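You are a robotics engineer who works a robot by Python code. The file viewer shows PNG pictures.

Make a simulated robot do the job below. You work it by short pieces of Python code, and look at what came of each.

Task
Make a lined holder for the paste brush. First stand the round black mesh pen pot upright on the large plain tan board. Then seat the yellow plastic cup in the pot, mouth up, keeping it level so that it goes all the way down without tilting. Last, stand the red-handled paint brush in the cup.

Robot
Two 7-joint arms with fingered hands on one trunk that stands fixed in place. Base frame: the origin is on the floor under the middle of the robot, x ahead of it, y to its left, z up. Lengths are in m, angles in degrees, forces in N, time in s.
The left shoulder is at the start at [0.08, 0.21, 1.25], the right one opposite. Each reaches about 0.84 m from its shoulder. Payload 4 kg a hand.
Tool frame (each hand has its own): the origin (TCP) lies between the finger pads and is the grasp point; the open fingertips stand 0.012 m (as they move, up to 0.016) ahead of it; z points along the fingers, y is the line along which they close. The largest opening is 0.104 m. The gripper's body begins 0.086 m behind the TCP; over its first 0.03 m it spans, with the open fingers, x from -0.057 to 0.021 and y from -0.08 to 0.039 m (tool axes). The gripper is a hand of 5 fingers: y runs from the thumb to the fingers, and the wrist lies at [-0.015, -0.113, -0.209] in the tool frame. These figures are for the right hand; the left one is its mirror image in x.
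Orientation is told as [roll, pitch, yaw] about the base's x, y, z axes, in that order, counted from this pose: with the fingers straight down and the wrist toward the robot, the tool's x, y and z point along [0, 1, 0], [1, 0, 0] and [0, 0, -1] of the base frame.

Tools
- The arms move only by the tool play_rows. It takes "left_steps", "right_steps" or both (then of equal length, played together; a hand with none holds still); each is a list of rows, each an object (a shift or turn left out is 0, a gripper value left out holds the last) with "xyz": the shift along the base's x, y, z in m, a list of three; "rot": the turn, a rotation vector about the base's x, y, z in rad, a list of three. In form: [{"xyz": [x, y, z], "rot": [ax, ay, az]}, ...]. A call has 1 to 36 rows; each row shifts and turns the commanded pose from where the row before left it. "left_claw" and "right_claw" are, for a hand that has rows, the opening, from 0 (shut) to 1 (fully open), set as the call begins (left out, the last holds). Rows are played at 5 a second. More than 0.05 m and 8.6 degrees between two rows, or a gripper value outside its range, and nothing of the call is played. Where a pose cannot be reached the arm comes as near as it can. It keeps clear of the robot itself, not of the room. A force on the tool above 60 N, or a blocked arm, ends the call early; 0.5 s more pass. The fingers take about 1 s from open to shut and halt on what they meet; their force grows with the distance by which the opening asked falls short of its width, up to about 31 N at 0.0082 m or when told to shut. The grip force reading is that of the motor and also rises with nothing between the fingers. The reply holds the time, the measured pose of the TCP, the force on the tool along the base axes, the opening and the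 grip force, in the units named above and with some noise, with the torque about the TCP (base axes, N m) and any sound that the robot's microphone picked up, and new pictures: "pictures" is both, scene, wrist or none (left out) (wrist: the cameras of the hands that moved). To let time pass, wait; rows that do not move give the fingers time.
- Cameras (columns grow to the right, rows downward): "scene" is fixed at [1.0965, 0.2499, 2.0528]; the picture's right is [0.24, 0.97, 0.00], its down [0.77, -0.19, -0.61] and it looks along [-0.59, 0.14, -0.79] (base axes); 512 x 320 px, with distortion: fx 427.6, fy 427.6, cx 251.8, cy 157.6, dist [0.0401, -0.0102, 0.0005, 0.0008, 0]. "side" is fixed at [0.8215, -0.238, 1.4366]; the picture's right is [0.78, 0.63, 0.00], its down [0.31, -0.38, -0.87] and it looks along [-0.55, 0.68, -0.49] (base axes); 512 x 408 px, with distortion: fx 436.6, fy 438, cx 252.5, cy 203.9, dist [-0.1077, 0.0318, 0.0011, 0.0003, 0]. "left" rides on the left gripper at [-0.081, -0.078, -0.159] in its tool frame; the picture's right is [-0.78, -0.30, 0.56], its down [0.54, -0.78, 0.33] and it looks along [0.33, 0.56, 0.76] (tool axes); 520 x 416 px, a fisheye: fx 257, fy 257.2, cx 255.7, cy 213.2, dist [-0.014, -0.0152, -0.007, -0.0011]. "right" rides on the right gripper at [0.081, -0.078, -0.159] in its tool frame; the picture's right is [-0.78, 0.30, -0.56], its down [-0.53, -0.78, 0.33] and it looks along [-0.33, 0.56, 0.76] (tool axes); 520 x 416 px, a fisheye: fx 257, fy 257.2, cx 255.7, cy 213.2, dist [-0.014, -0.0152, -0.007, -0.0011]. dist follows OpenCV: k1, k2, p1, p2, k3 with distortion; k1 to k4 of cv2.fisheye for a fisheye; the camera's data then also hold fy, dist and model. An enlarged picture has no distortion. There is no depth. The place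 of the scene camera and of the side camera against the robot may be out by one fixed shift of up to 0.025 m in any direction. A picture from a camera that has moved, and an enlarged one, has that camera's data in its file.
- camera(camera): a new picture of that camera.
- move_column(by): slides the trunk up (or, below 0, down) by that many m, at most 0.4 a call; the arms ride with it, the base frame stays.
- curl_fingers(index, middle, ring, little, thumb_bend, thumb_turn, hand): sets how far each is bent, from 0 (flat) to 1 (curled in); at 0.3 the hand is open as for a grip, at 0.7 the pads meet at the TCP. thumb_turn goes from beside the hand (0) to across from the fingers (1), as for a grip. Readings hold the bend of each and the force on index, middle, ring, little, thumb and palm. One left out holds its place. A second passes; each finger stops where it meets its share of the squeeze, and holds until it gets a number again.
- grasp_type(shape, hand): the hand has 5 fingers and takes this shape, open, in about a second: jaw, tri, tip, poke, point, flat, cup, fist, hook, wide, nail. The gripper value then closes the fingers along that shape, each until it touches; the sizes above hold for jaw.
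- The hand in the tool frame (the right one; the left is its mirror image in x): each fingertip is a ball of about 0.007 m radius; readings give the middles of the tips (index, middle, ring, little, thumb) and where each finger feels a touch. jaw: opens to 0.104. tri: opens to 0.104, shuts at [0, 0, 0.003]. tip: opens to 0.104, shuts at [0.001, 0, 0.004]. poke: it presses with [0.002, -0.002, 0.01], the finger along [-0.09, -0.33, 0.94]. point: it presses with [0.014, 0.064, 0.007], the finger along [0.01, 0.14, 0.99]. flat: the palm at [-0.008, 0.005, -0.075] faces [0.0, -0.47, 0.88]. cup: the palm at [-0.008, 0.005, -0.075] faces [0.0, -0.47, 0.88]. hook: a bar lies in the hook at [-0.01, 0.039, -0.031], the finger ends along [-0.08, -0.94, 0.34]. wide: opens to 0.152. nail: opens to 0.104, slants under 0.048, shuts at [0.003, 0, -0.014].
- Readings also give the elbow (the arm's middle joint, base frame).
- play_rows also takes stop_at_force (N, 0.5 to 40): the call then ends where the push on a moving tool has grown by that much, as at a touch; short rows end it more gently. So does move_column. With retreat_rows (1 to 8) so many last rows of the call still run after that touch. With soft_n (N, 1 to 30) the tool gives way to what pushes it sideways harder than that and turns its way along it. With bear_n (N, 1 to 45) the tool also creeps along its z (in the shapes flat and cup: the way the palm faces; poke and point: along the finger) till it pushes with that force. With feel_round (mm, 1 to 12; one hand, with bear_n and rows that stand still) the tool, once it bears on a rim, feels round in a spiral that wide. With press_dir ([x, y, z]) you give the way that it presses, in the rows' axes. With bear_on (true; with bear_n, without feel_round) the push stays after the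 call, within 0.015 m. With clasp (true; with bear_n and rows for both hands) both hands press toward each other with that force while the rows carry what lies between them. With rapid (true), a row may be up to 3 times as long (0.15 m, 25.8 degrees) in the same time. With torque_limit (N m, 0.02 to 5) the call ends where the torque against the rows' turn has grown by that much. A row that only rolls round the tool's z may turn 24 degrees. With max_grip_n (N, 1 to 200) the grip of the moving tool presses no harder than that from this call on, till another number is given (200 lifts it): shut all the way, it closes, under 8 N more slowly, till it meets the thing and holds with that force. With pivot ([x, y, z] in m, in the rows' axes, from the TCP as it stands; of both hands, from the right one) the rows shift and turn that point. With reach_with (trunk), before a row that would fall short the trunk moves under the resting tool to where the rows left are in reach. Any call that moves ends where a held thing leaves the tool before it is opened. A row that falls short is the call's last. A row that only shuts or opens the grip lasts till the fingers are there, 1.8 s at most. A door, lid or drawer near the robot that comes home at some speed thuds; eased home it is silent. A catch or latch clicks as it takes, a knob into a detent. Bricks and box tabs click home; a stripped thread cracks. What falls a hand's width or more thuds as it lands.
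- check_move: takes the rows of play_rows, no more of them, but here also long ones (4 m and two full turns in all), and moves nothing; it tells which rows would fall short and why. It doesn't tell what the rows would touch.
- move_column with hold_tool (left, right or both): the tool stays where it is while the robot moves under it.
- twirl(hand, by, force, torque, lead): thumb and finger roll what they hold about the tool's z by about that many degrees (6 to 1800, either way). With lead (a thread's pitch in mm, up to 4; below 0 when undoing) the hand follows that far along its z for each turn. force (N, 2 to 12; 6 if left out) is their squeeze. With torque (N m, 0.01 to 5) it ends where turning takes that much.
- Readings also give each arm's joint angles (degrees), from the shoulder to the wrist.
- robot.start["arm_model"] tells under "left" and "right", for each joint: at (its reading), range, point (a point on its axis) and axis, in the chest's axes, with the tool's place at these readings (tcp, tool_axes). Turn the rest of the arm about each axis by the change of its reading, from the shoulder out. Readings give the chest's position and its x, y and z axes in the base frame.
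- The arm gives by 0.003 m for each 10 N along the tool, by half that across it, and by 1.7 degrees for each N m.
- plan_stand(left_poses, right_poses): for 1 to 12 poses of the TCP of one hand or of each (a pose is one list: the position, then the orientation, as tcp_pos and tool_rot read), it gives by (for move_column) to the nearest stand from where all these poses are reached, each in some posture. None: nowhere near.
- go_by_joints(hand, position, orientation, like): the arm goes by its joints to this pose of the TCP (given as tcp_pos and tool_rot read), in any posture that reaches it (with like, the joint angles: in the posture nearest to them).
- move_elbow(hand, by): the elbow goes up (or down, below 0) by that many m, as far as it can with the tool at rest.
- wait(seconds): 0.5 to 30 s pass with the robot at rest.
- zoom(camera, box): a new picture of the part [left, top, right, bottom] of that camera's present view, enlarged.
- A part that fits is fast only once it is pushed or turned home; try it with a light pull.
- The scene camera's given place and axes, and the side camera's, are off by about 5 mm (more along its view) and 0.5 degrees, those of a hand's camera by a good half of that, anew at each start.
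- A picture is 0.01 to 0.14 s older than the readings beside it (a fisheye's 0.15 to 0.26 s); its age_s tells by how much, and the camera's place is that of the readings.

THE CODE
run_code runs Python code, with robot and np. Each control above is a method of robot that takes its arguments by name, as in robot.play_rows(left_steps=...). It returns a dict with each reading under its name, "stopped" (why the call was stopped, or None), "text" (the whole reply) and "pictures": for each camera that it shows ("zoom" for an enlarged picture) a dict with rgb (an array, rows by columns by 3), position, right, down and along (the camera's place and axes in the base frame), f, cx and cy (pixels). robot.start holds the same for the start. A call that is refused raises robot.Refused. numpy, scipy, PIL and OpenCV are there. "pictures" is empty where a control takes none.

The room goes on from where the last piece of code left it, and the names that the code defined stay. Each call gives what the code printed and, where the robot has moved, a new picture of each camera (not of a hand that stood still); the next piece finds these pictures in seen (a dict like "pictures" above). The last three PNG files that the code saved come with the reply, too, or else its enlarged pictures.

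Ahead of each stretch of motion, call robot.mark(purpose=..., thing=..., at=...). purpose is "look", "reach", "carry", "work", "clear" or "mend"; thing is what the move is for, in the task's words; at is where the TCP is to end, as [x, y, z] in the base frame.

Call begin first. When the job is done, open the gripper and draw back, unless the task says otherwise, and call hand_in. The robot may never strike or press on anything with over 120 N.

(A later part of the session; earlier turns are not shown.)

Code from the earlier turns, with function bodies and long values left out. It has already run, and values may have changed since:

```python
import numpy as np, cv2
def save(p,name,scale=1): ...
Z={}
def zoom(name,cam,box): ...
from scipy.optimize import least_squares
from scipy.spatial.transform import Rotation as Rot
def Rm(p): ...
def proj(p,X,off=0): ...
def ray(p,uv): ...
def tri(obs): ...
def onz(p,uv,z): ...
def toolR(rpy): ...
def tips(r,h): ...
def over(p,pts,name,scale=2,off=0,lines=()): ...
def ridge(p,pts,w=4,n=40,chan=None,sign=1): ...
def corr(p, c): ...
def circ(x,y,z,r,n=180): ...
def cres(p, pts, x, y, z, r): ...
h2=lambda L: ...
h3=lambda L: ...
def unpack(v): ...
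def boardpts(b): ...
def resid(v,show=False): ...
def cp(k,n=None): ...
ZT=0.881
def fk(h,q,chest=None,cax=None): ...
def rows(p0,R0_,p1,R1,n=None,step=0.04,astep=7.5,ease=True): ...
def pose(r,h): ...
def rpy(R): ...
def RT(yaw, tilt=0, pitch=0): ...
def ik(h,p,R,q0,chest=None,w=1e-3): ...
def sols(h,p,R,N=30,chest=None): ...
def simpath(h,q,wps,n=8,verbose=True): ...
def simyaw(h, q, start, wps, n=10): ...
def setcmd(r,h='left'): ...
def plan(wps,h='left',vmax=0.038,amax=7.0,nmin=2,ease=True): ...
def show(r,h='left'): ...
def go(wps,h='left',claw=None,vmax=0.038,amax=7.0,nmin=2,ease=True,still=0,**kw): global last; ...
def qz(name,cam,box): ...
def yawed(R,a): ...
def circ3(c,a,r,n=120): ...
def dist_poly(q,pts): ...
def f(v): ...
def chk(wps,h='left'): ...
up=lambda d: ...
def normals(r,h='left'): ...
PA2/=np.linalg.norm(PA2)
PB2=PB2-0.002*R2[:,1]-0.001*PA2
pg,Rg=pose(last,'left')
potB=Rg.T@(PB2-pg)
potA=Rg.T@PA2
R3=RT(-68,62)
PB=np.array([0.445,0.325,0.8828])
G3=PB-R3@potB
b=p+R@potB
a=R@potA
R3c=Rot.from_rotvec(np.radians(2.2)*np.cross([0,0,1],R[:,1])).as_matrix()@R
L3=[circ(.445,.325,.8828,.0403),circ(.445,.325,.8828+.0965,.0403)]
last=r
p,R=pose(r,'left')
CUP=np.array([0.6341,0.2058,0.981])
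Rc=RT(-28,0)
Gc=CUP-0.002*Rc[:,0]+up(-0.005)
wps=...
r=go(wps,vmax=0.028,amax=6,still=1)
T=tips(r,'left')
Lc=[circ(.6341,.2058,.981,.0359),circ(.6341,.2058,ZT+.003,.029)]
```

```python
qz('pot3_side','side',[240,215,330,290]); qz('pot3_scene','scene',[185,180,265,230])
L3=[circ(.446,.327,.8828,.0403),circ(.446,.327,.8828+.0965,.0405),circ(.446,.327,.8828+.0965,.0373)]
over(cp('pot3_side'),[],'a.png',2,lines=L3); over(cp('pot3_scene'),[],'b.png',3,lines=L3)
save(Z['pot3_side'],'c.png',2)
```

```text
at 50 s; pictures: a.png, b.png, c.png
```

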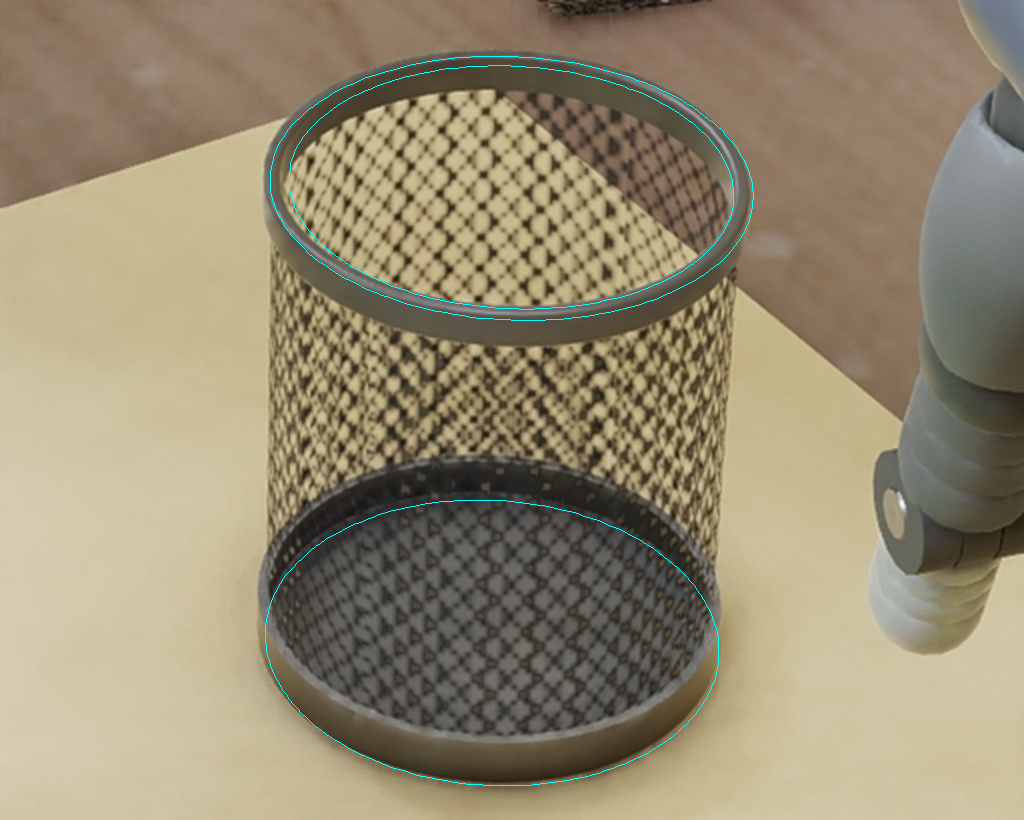

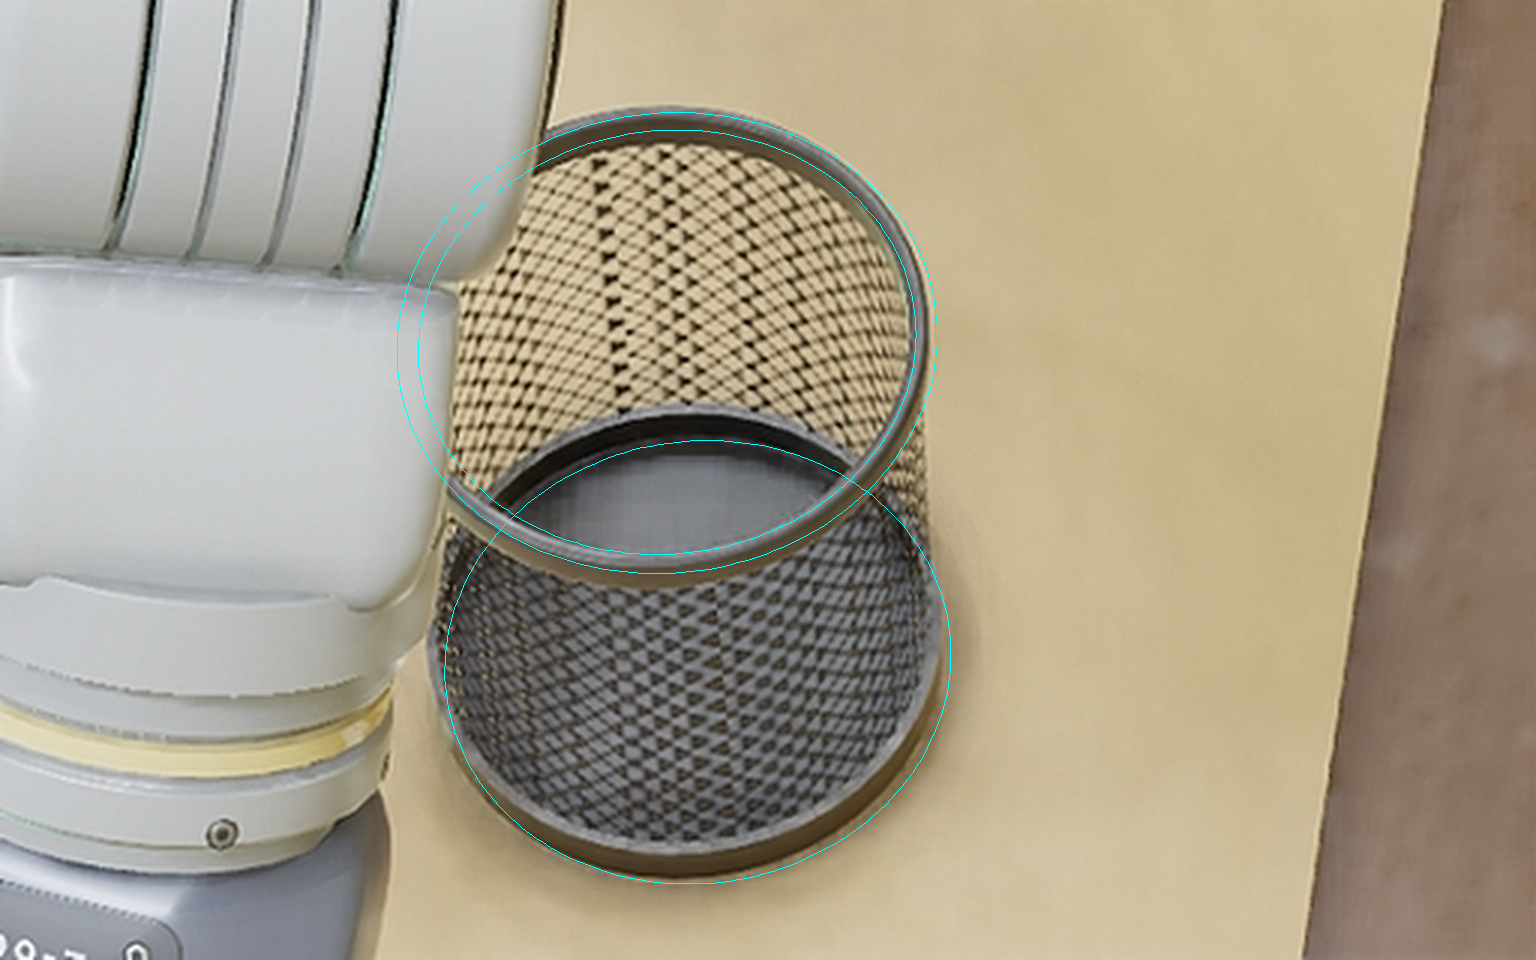

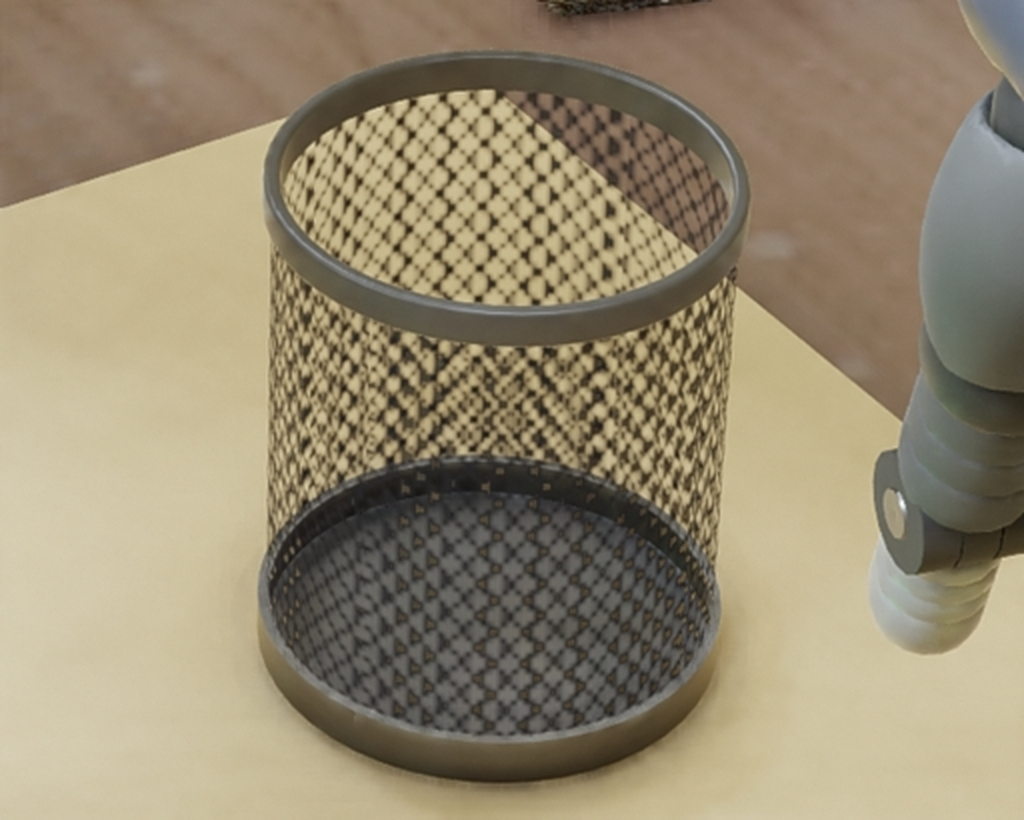

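```python
ot={'pot3_side':h2([(265,170),(300,108),(380,66),(490,51),(600,65),(690,105),(745,170)]),'pot3_scene':h3([(550,130),(670,106),(790,130),(880,197),(928,300)])}
ob={'pot3_side':h2([(275,680),(340,745),(420,772),(500,779),(600,765),(690,710)]),'pot3_scene':h3([(480,775),(560,850),(680,878),(800,850),(900,770)])}
def f(v):
    return np.concatenate([cres(cp(k),p,v[0],v[1],v[2],v[4]) for k,p in ot.items()]+[cres(cp(k),p,v[0],v[1],v[3],v[4]-0.0005) for k,p in ob.items()])
s=least_squares(f,[.446,.326,.98,.883,.0405],x_scale=0.01); print(s.x,s.fun.round(1)); POT3=s.x
setcmd(last)
Gc=CUP-0.0018*Rc[:,0]+0.0005*Rc[:,1]+up(-0.005)
r=go([(Gc,Rc)],vmax=0.014)
p,R=pose(r,'left'); print('cup in tool',R.T@(CUP-p))
r=robot.play_rows(left_steps=[{'xyz':[0,0,0]}]*5,left_claw=0.0,max_grip_n=12); last=r; show(r); normals(r)
T=tips(r,'left')
qz('d_side','side',[285,275,405,385]); qz('d_left','left',[170,130,390,350]); qz('d_scene','scene',[150,240,240,300])
over(cp('d_side'),T,'a.png',2,lines=Lc); over(cp('d_scene'),T,'b.png',2,lines=Lc); over(cp('d_left'),T,'c.png',2,lines=Lc)
```

```text
[0.4454 0.3262 0.9806 0.8837 0.0404] [ 0.1  0.3 -0.2 -0.1 -0.   0.3 -0.5 -0.1 -0.1 -0.1  0.4  0.1 -0.1 -1.5  0.1  1.2  0.5 -0.8  1.3 -0.6 -0.5  0.4  0.4]
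5 rows
stopped None t 50.9
  left_tcp_pos [0.6338, 0.2044, 0.9763]
  left_tool_rot [0.0, -0.5, -27.9]
  left_force [0.2, -0.2, -0.3]
  left_moment [-0.04, 0.01, 0.0]
  left_finger_gap 0.1041
  left_grip_force 0.1
  left_shape jaw
  left_bend [0.3, 0.3, 0.3, 0.32, 0.3, 0.97]
  left_finger forces [0.1, 0.0, 0.0, 0.1, 0.0, 0.1]
  left_fingertips [[-0.006, 0.0591, 0.003], [0.0117, 0.0581, 0.0034], [0.0281, 0.0588, 0.0013], [0.0435, 0.0567, -0.0185], [-0.0003, -0.06, 0.0023]]
  left_joint angles [22.1, 43.7, -26.1, 67.4, 33.9, -72.9, -24.9]
  left_elbow [0.2568, 0.2904, 1.0842]
  left joints allow a turn about the tool's z of [60.0, -130.0]
  chest position [0.0037, 0.0007, 1.3088]
cup in tool [ 0.0014 -0.0003 -0.0047]
stopped None t 53.1
  left_tcp_pos [0.6338, 0.2043, 0.9765]
  left_tool_rot [0.1, -0.5, -27.9]
  left_force [-0.1, -0.3, 0.4]
  left_mean force [0.21, -0.1, -0.11]
  left_moment [0.03, -0.02, -0.02]
  left_finger_gap 0.0652
  left_grip_force 11.9
  left_shape jaw
  left_bend [0.44, 0.44, 0.49, 0.49, 0.46, 0.99]
  left_finger forces [7.2, 3.8, 0.3, 0.1, 10.7, 0.0]
  left_fingertips [[-0.0062, 0.041, 0.0037], [0.0121, 0.0402, 0.0041], [0.0282, 0.0363, 0.0006], [0.0426, 0.0369, -0.0115], [-0.0003, -0.0405, 0.0033]]
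  left_touch [[-0.0042, 0.0368, 0.0034], [0.0102, 0.036, 0.0041], None, None, [-0.001, -0.0339, 0.0033]]
  left_joint angles [22.1, 43.7, -26.1, 67.5, 33.9, -72.9, -24.9]
  left_elbow [0.2568, 0.2904, 1.0842]
  left joints allow a turn about the tool's z of [60.0, -130.0]
  chest position [0.0038, 0.0006, 1.3088]
index 7.2 touch-tip (tool) [ 0.002  -0.0042 -0.0003] len 0.0047
middle 3.8 touch-tip (tool) [-0.0019 -0.0042  0.    ] len 0.0046
thumb 10.7 touch-tip (tool) [-0.0007  0.0066  0.    ] len 0.0066
at 53 s; pictures: scene, left, side, a.png, b.png, c.png
```

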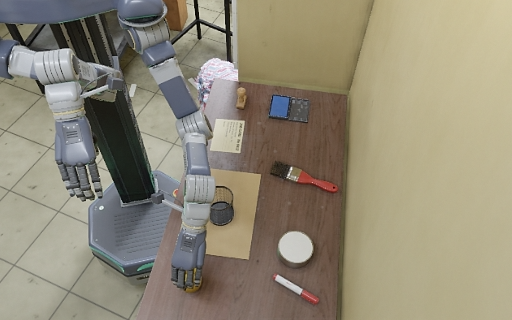

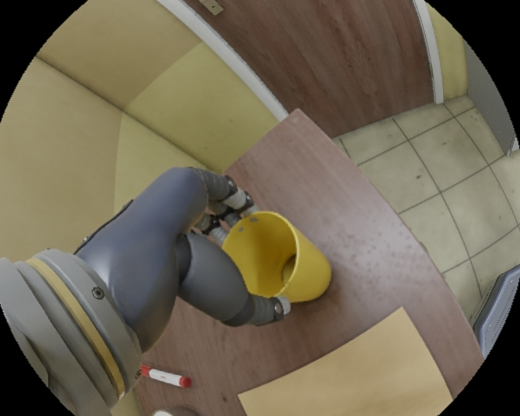

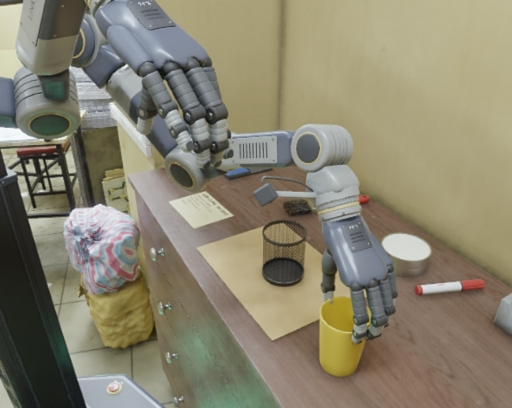

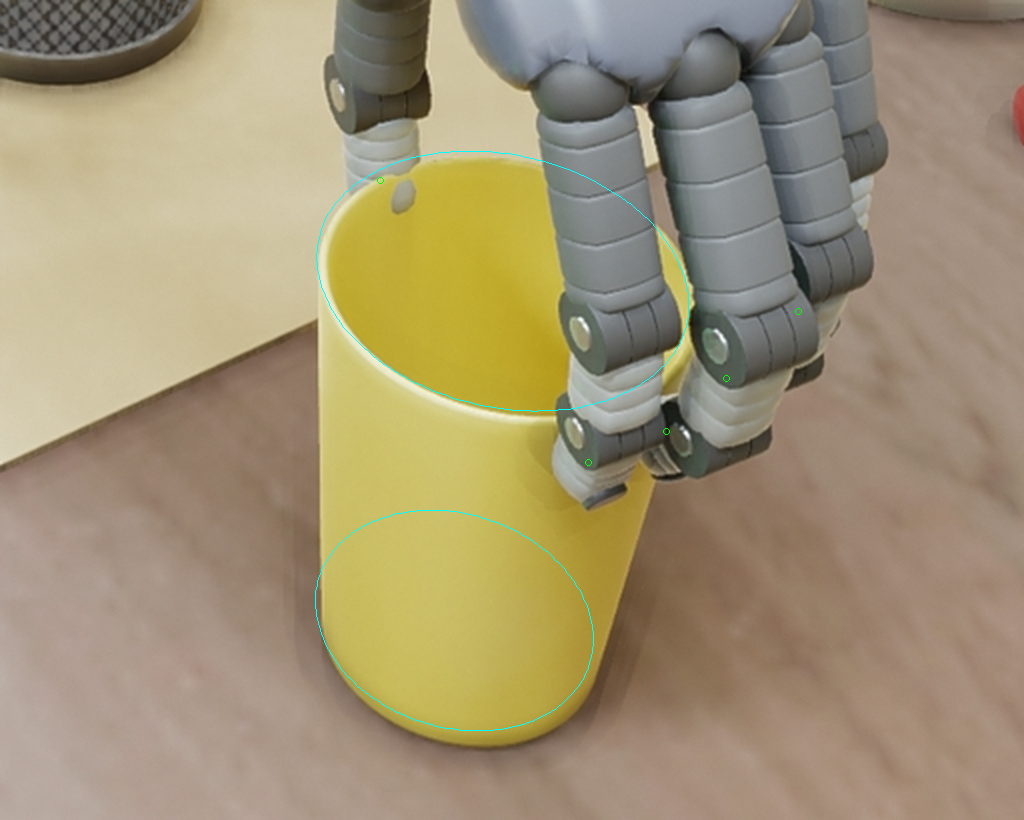

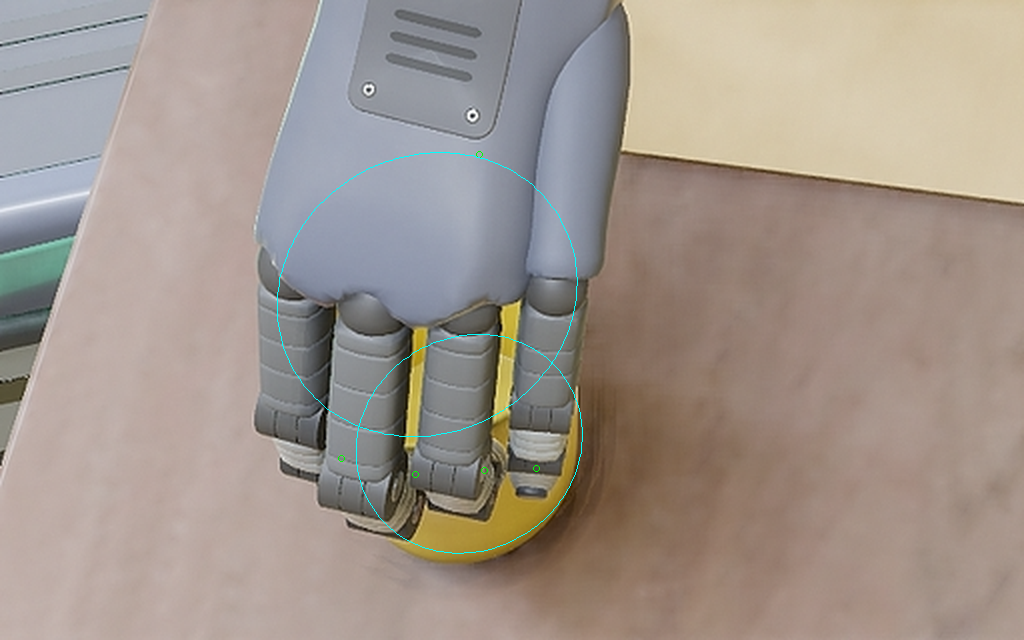

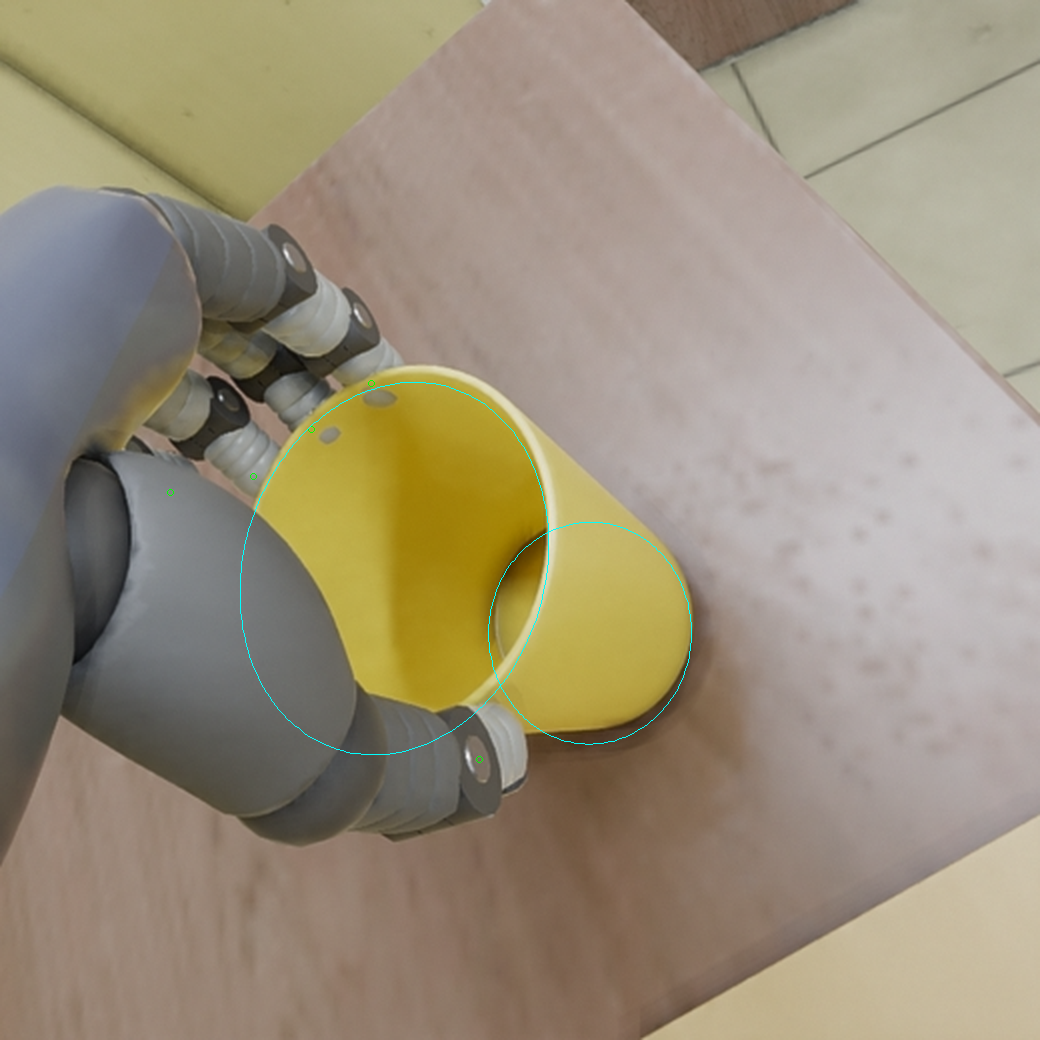

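```python
setcmd(last); pg,Rg=pose(last,'left')
cupTop=Rg.T@(CUP+np.array([0.0008,-0.0006,0])-pg)
Gi=np.array([POT3[0],POT3[1],0.993])-Rg@cupTop
robot.mark(purpose='carry',thing='yellow plastic cup',at=Gi.tolist())
r=go([(pg+up(0.022),Rg)],vmax=0.009,still=2); normals(r)
p,R=pose(r,'left'); dd=p-pg; Lc2=[l+dd for l in Lc]; T=tips(r,'left')
qz('e_side','side',[285,265,405,375]); qz('e_left','left',[170,130,390,350])
over(cp('e_side'),T,'a.png',2,lines=Lc2); over(cp('e_left'),T,'c.png',2,lines=Lc2)
```

```text
7 rows
stopped None t 54.6
  left_tcp_pos [0.6343, 0.2046, 0.9975]
  left_tool_rot [0.1, -0.5, -27.9]
  left_force [-0.2, 0.8, -0.1]
  left_mean force [0.22, -0.04, -0.11]
  left_moment [0.05, 0.0, 0.02]
  left_finger_gap 0.0653
  left_grip_force 12.0
  left_shape jaw
  left_bend [0.44, 0.44, 0.49, 0.49, 0.46, 0.99]
  left_finger forces [7.1, 3.8, 0.3, 0.0, 10.8, 0.0]
  left_fingertips [[-0.0062, 0.041, 0.0037], [0.0121, 0.0402, 0.0041], [0.0282, 0.0363, 0.0006], [0.0426, 0.0369, -0.0115], [-0.0003, -0.0405, 0.0033]]
  left_touch [[-0.0057, 0.0369, 0.0044], [0.0094, 0.0366, 0.004], None, None, [-0.0011, -0.0353, 0.0021]]
  left_joint angles [22.0, 45.5, -25.7, 69.1, 34.1, -76.0, -23.5]
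  left_elbow [0.2631, 0.2947, 1.0861]
  left joints allow a turn about the tool's z of [70.0, -140.0]
  chest position [0.0039, 0.0007, 1.3088]
index 7.1 touch-tip (tool) [ 0.0005 -0.0041  0.0007] len 0.0042
middle 3.8 touch-tip (tool) [-0.0027 -0.0036 -0.0001] len 0.0045
thumb 10.8 touch-tip (tool) [-0.0008  0.0052 -0.0012] len 0.0054
at 55 s; pictures: scene, left, side, a.png, c.png
```

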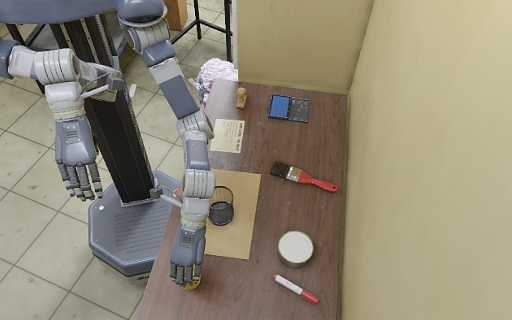

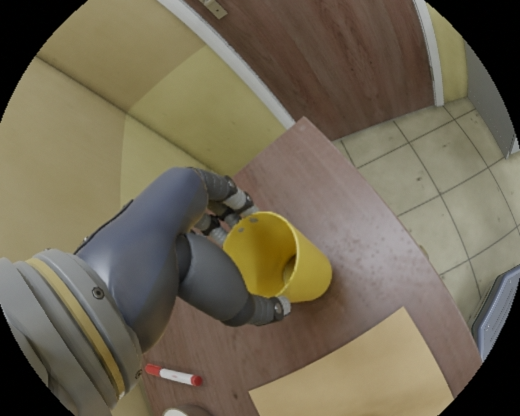

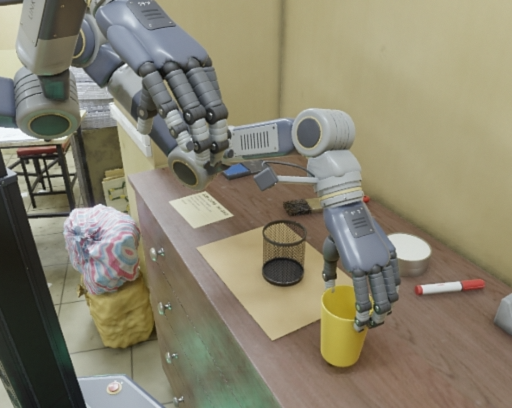

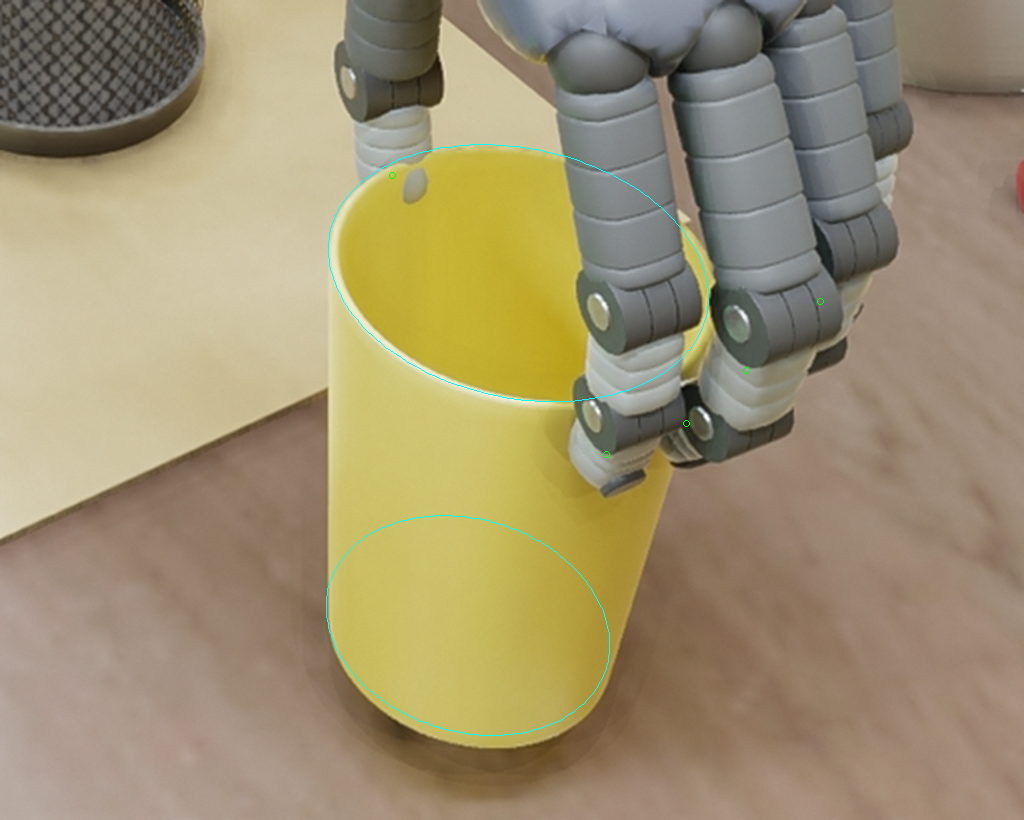

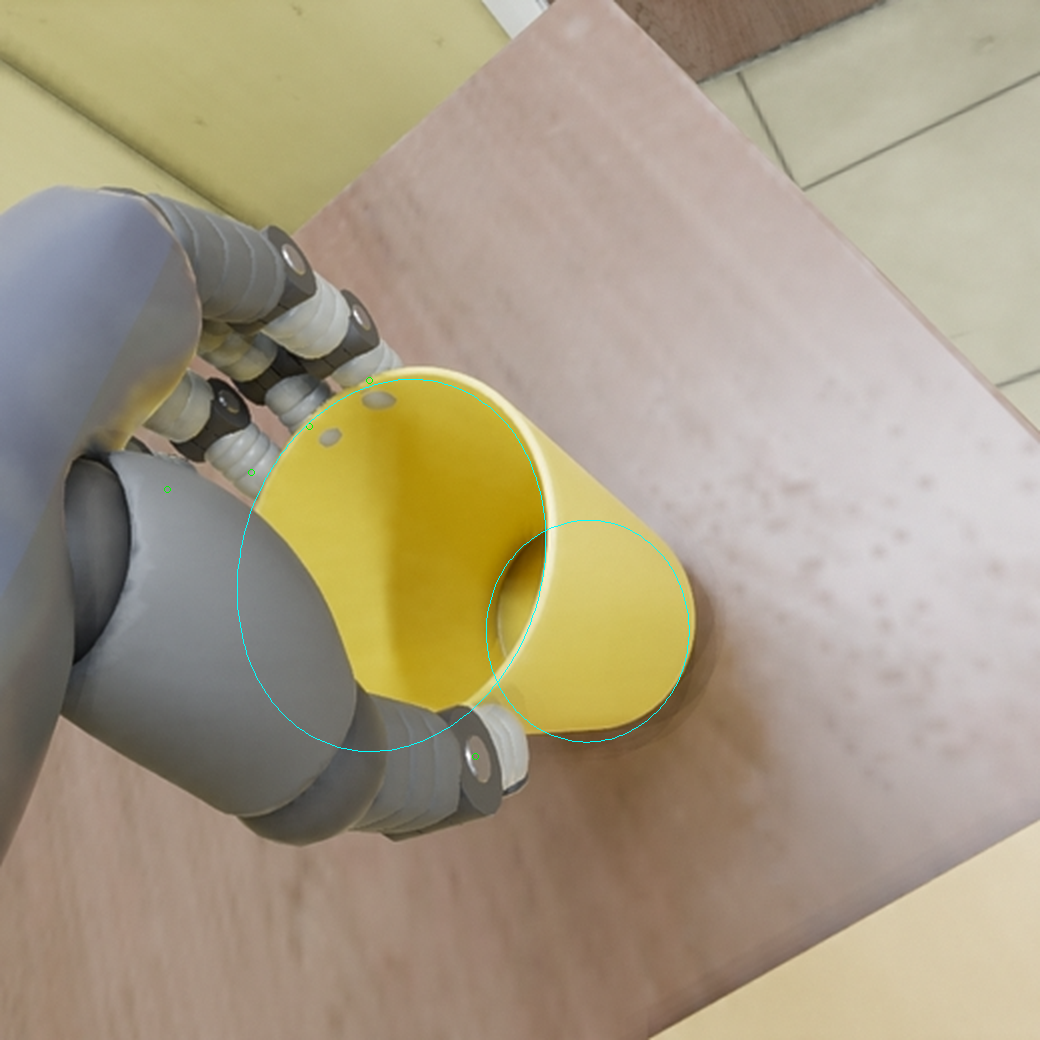

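```python
Rh=RT(-28,0); H=np.array([POT3[0],POT3[1],0.9806+0.1+0.012])-Rh@cupTop
wps=[(np.array([0.612,0.218,1.058]),Rh),(np.array([0.54,0.265,1.094]),Rh),(H,Rh)]
print(robot.check_move(left_steps=plan(wps,vmax=0.022))['text'])
r=go(wps,vmax=0.022,still=2); normals(r)
p,R=pose(r,'left'); ct=p+R@cupTop; print('cup top',ct)
Lc2=[circ(*ct,.0359),circ(ct[0],ct[1],ct[2]-0.097,.029),circ(POT3[0],POT3[1],POT3[2],.0404)]; T=tips(r,'left')
qz('h_side','side',[225,135,355,255]); qz('h_left','left',[190,160,390,360]); qz('h_scene','scene',[170,150,270,225])
over(cp('h_side'),T,'a.png',2,lines=Lc2); over(cp('h_scene'),T,'b.png',3,lines=Lc2); over(cp('h_left'),T,'c.png',2,lines=Lc2)
```

```text
every row is in reach
left fingertips at the last pose, as now bent (base frame): [[0.478, 0.301, 1.083], [0.486, 0.316, 1.083], [0.49, 0.333, 1.088], [0.498, 0.346, 1.1], [0.41, 0.345, 1.085]]
17 rows
stopped None t 58.1
  left_tcp_pos [0.445, 0.3256, 1.0874]
  left_tool_rot [0.0, 0.0, -28.0]
  left_force [0.3, -0.7, -0.3]
  left_mean force [0.08, -0.34, -0.44]
  left_moment [0.0, 0.0, 0.0]
  left_finger_gap 0.0641
  left_grip_force 12.3
  left_shape jaw
  left_bend [0.44, 0.44, 0.49, 0.49, 0.47, 1.0]
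  left_finger forces [7.2, 4.2, 0.2, 0.0, 11.2, 0.1]
  left_fingertips [[-0.0062, 0.041, 0.0037], [0.0121, 0.0402, 0.0041], [0.0282, 0.0363, 0.0006], [0.0426, 0.0369, -0.0115], [-0.0003, -0.0392, 0.0038]]
  left_touch [[-0.0044, 0.0367, 0.0026], [0.0086, 0.0373, 0.0021], None, None, [-0.0005, -0.0341, 0.0026]]
  left_joint angles [49.5, 36.2, -19.6, 107.2, 46.3, -110.7, -30.1]
  left_elbow [0.1774, 0.337, 1.0527]
  left joints allow a turn about the tool's z of [170.0, -130.0]
  chest position [0.0033, 0.0022, 1.3096]
index 7.2 touch-tip (tool) [ 0.0018 -0.0043 -0.0011] len 0.0048
middle 4.2 touch-tip (tool) [-0.0035 -0.0029 -0.002 ] len 0.0050
thumb 11.2 touch-tip (tool) [-0.0002  0.0051 -0.0012] len 0.0052
cup top [0.4461 0.3265 1.0919]
at 58 s; pictures: scene, left, side, a.png, b.png, c.png
```

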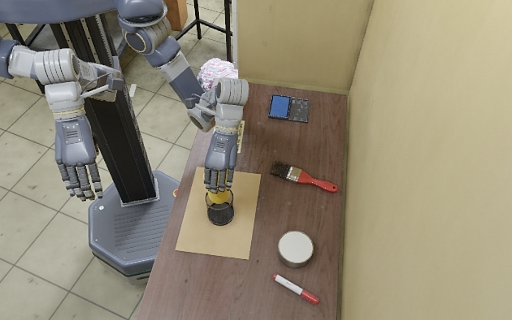

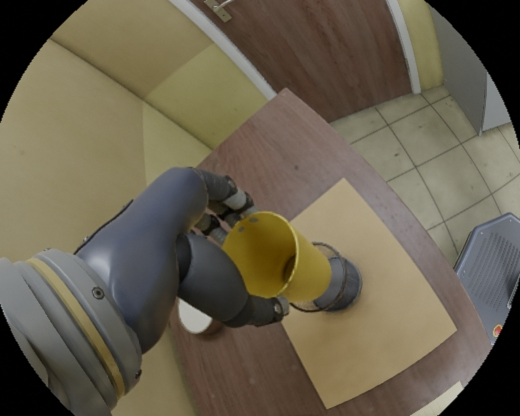

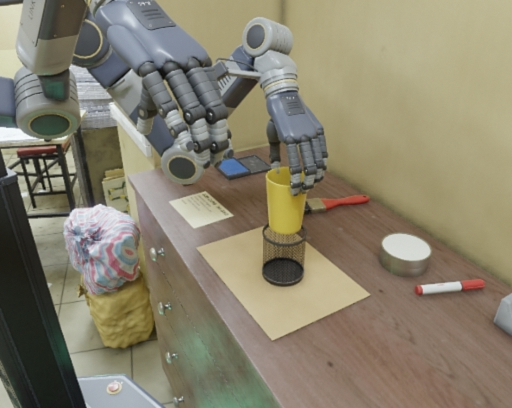

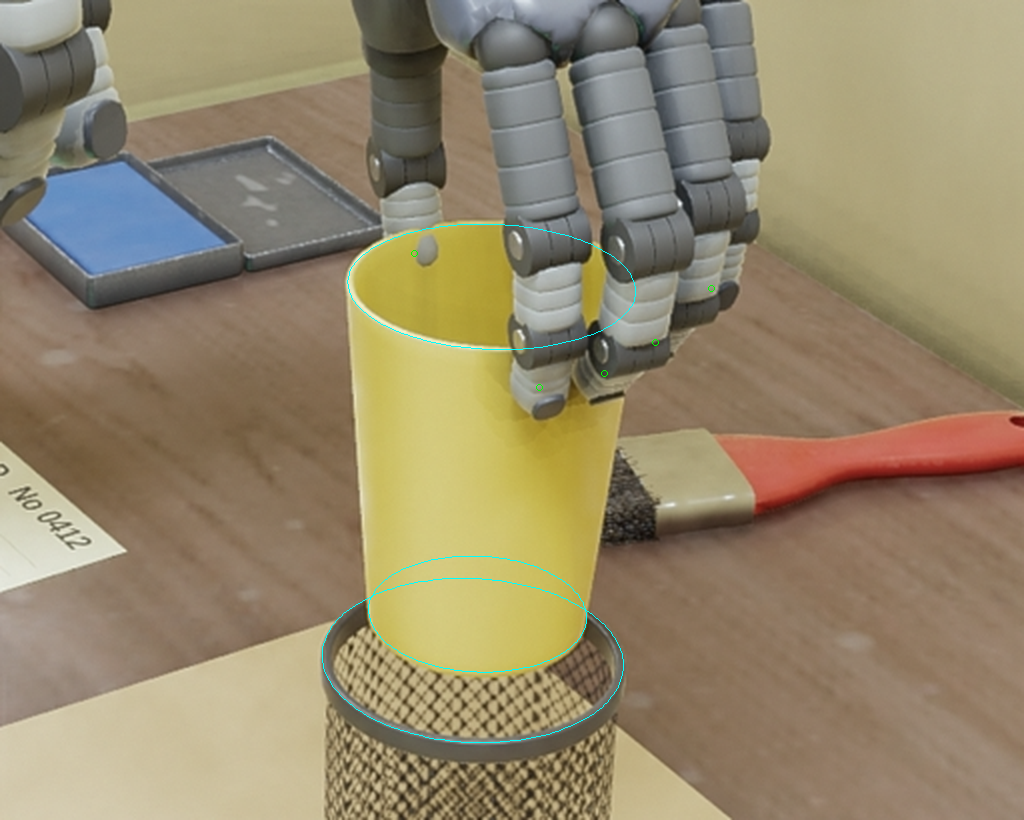

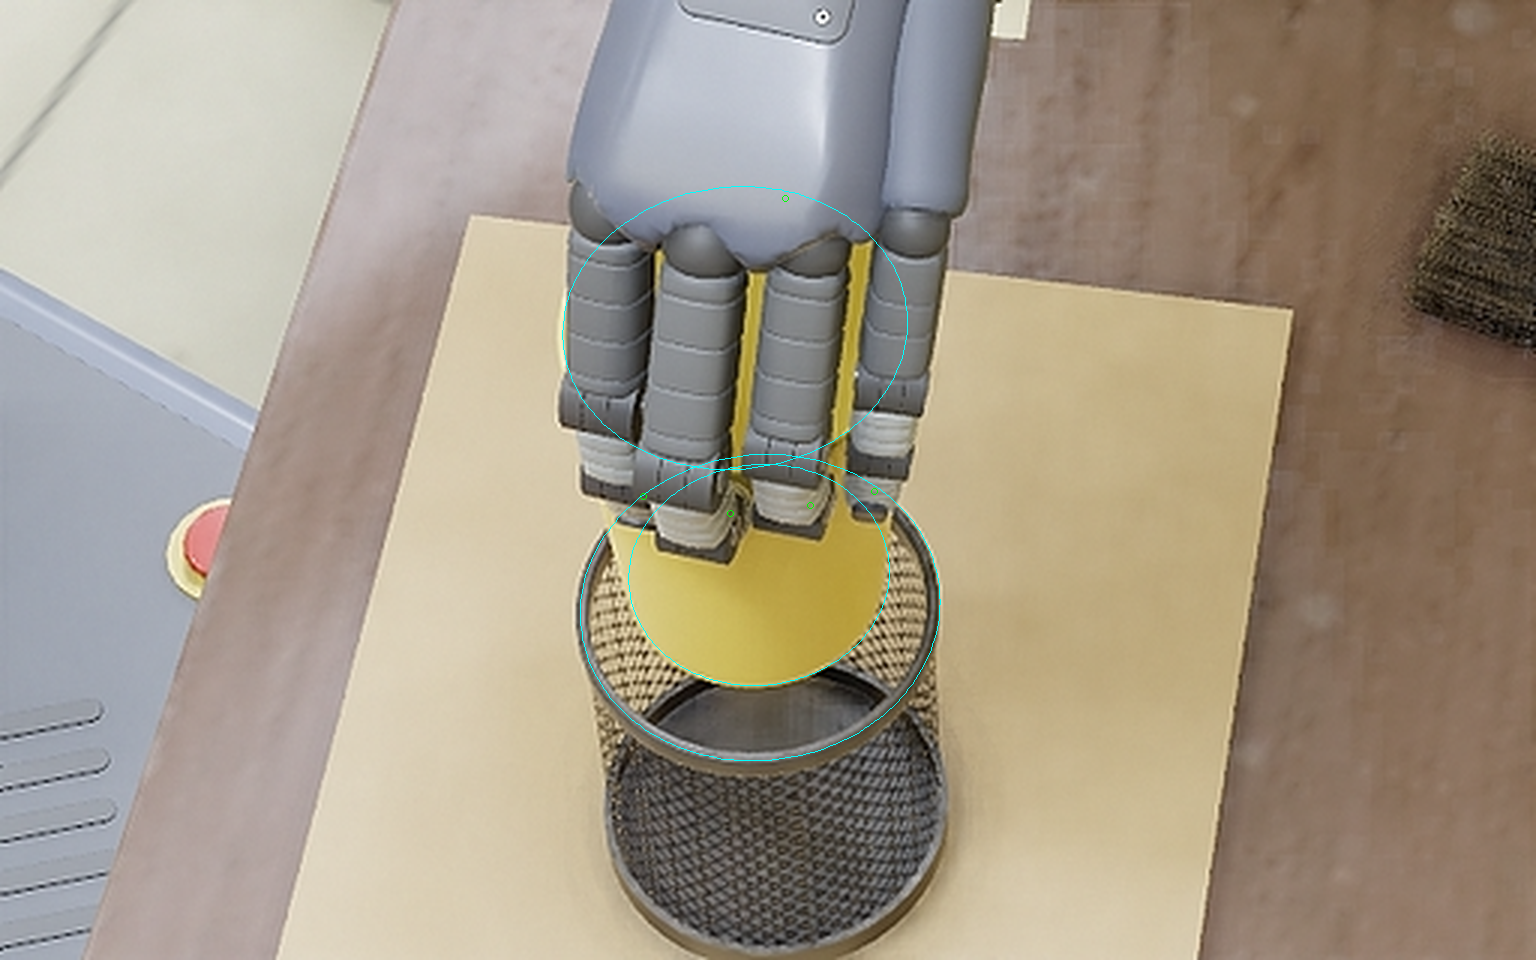

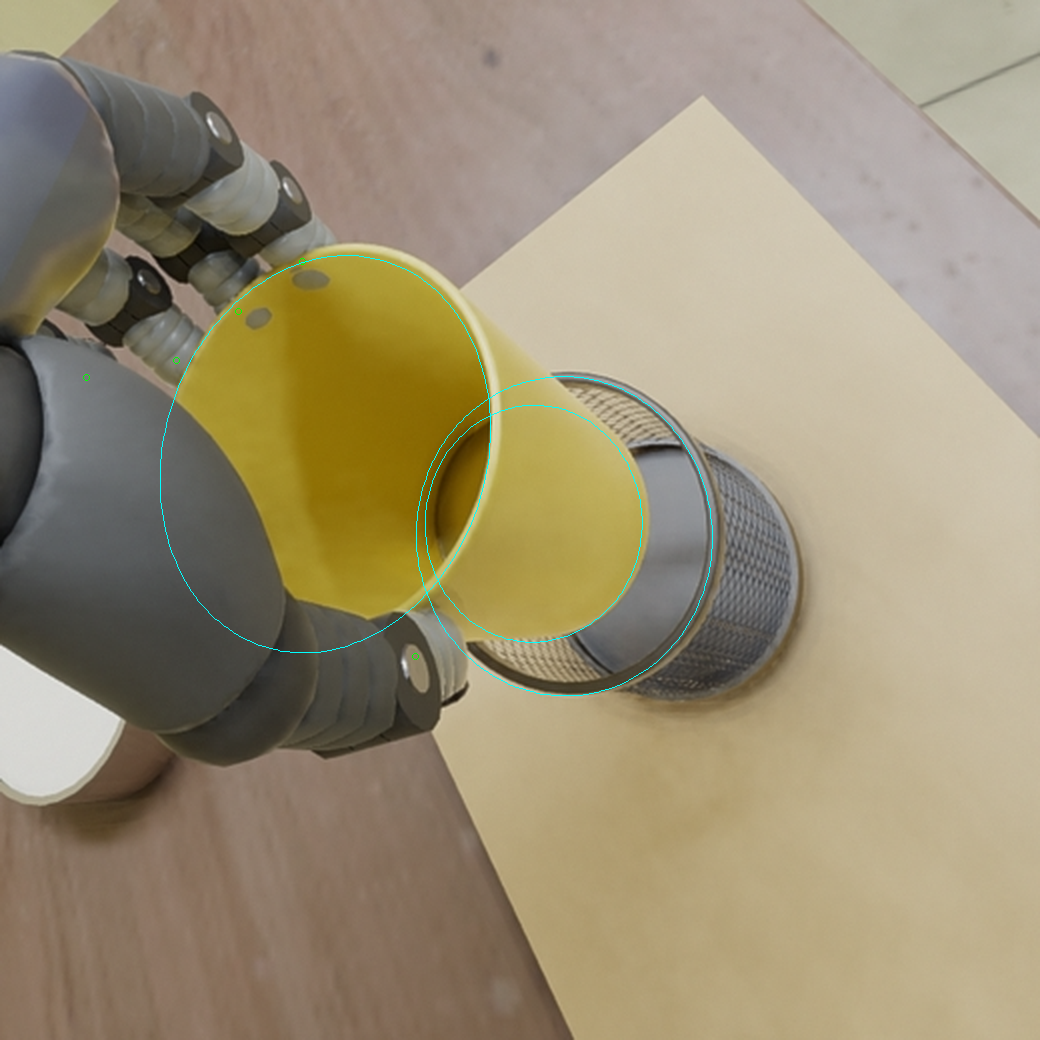

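```python
setcmd(last); p,R=pose(last,'left')
tgt=np.array([p[0]-0.0007,p[1]-0.0003,1.008])
r=go([(tgt,Rh)],vmax=0.012,still=1); normals(r)
p,R=pose(r,'left'); ct=p+R@cupTop; print('cup top',ct)
Lc2=[circ(*ct,.0359),circ(ct[0],ct[1],ct[2]-0.097,.029),circ(POT3[0],POT3[1],POT3[2],.0404)]; T=tips(r,'left')
qz('i_side','side',[235,195,345,290]); qz('i_left','left',[190,160,390,360]); qz('i_scene','scene',[180,172,270,230])
over(cp('i_side'),T,'a.png',2,lines=Lc2); over(cp('i_scene'),T,'b.png',2,lines=Lc2); over(cp('i_left'),T,'c.png',2,lines=Lc2)
```

```text
10 rows
stopped None t 60.5
  left_tcp_pos [0.4447, 0.325, 1.008]
  left_tool_rot [-0.2, 0.1, -28.0]
  left_force [-0.8, -0.7, 0.2]
  left_moment [-0.02, 0.01, 0.0]
  left_finger_gap 0.0647
  left_grip_force 11.9
  left_shape jaw
  left_bend [0.44, 0.44, 0.49, 0.49, 0.47, 0.99]
  left_finger forces [7.2, 4.1, 0.1, 0.0, 10.9, 0.0]
  left_fingertips [[-0.0062, 0.041, 0.0037], [0.0121, 0.0402, 0.0041], [0.0277, 0.0354, 0.0007], [0.0426, 0.0369, -0.0115], [-0.0004, -0.04, 0.002]]
  left_touch [[-0.0047, 0.0371, 0.0044], [0.0091, 0.0369, 0.0034], None, None, [-0.0014, -0.0344, 0.0017]]
  left_joint angles [51.5, 23.7, -21.9, 104.4, 39.8, -100.1, -41.0]
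  left_elbow [0.1394, 0.2985, 1.0284]
  left joints allow a turn about the tool's z of [170.0, -150.0]
  chest position [0.0031, 0.0021, 1.3096]
index 7.2 touch-tip (tool) [ 0.0015 -0.0039  0.0007] len 0.0042
middle 4.1 touch-tip (tool) [-0.003  -0.0033 -0.0007] len 0.0045
thumb 10.9 touch-tip (tool) [-0.001   0.0056 -0.0003] len 0.0057
cup top [0.4459 0.3259 1.0125]
at 61 s; pictures: scene, left, side, a.png, b.png, c.png
```

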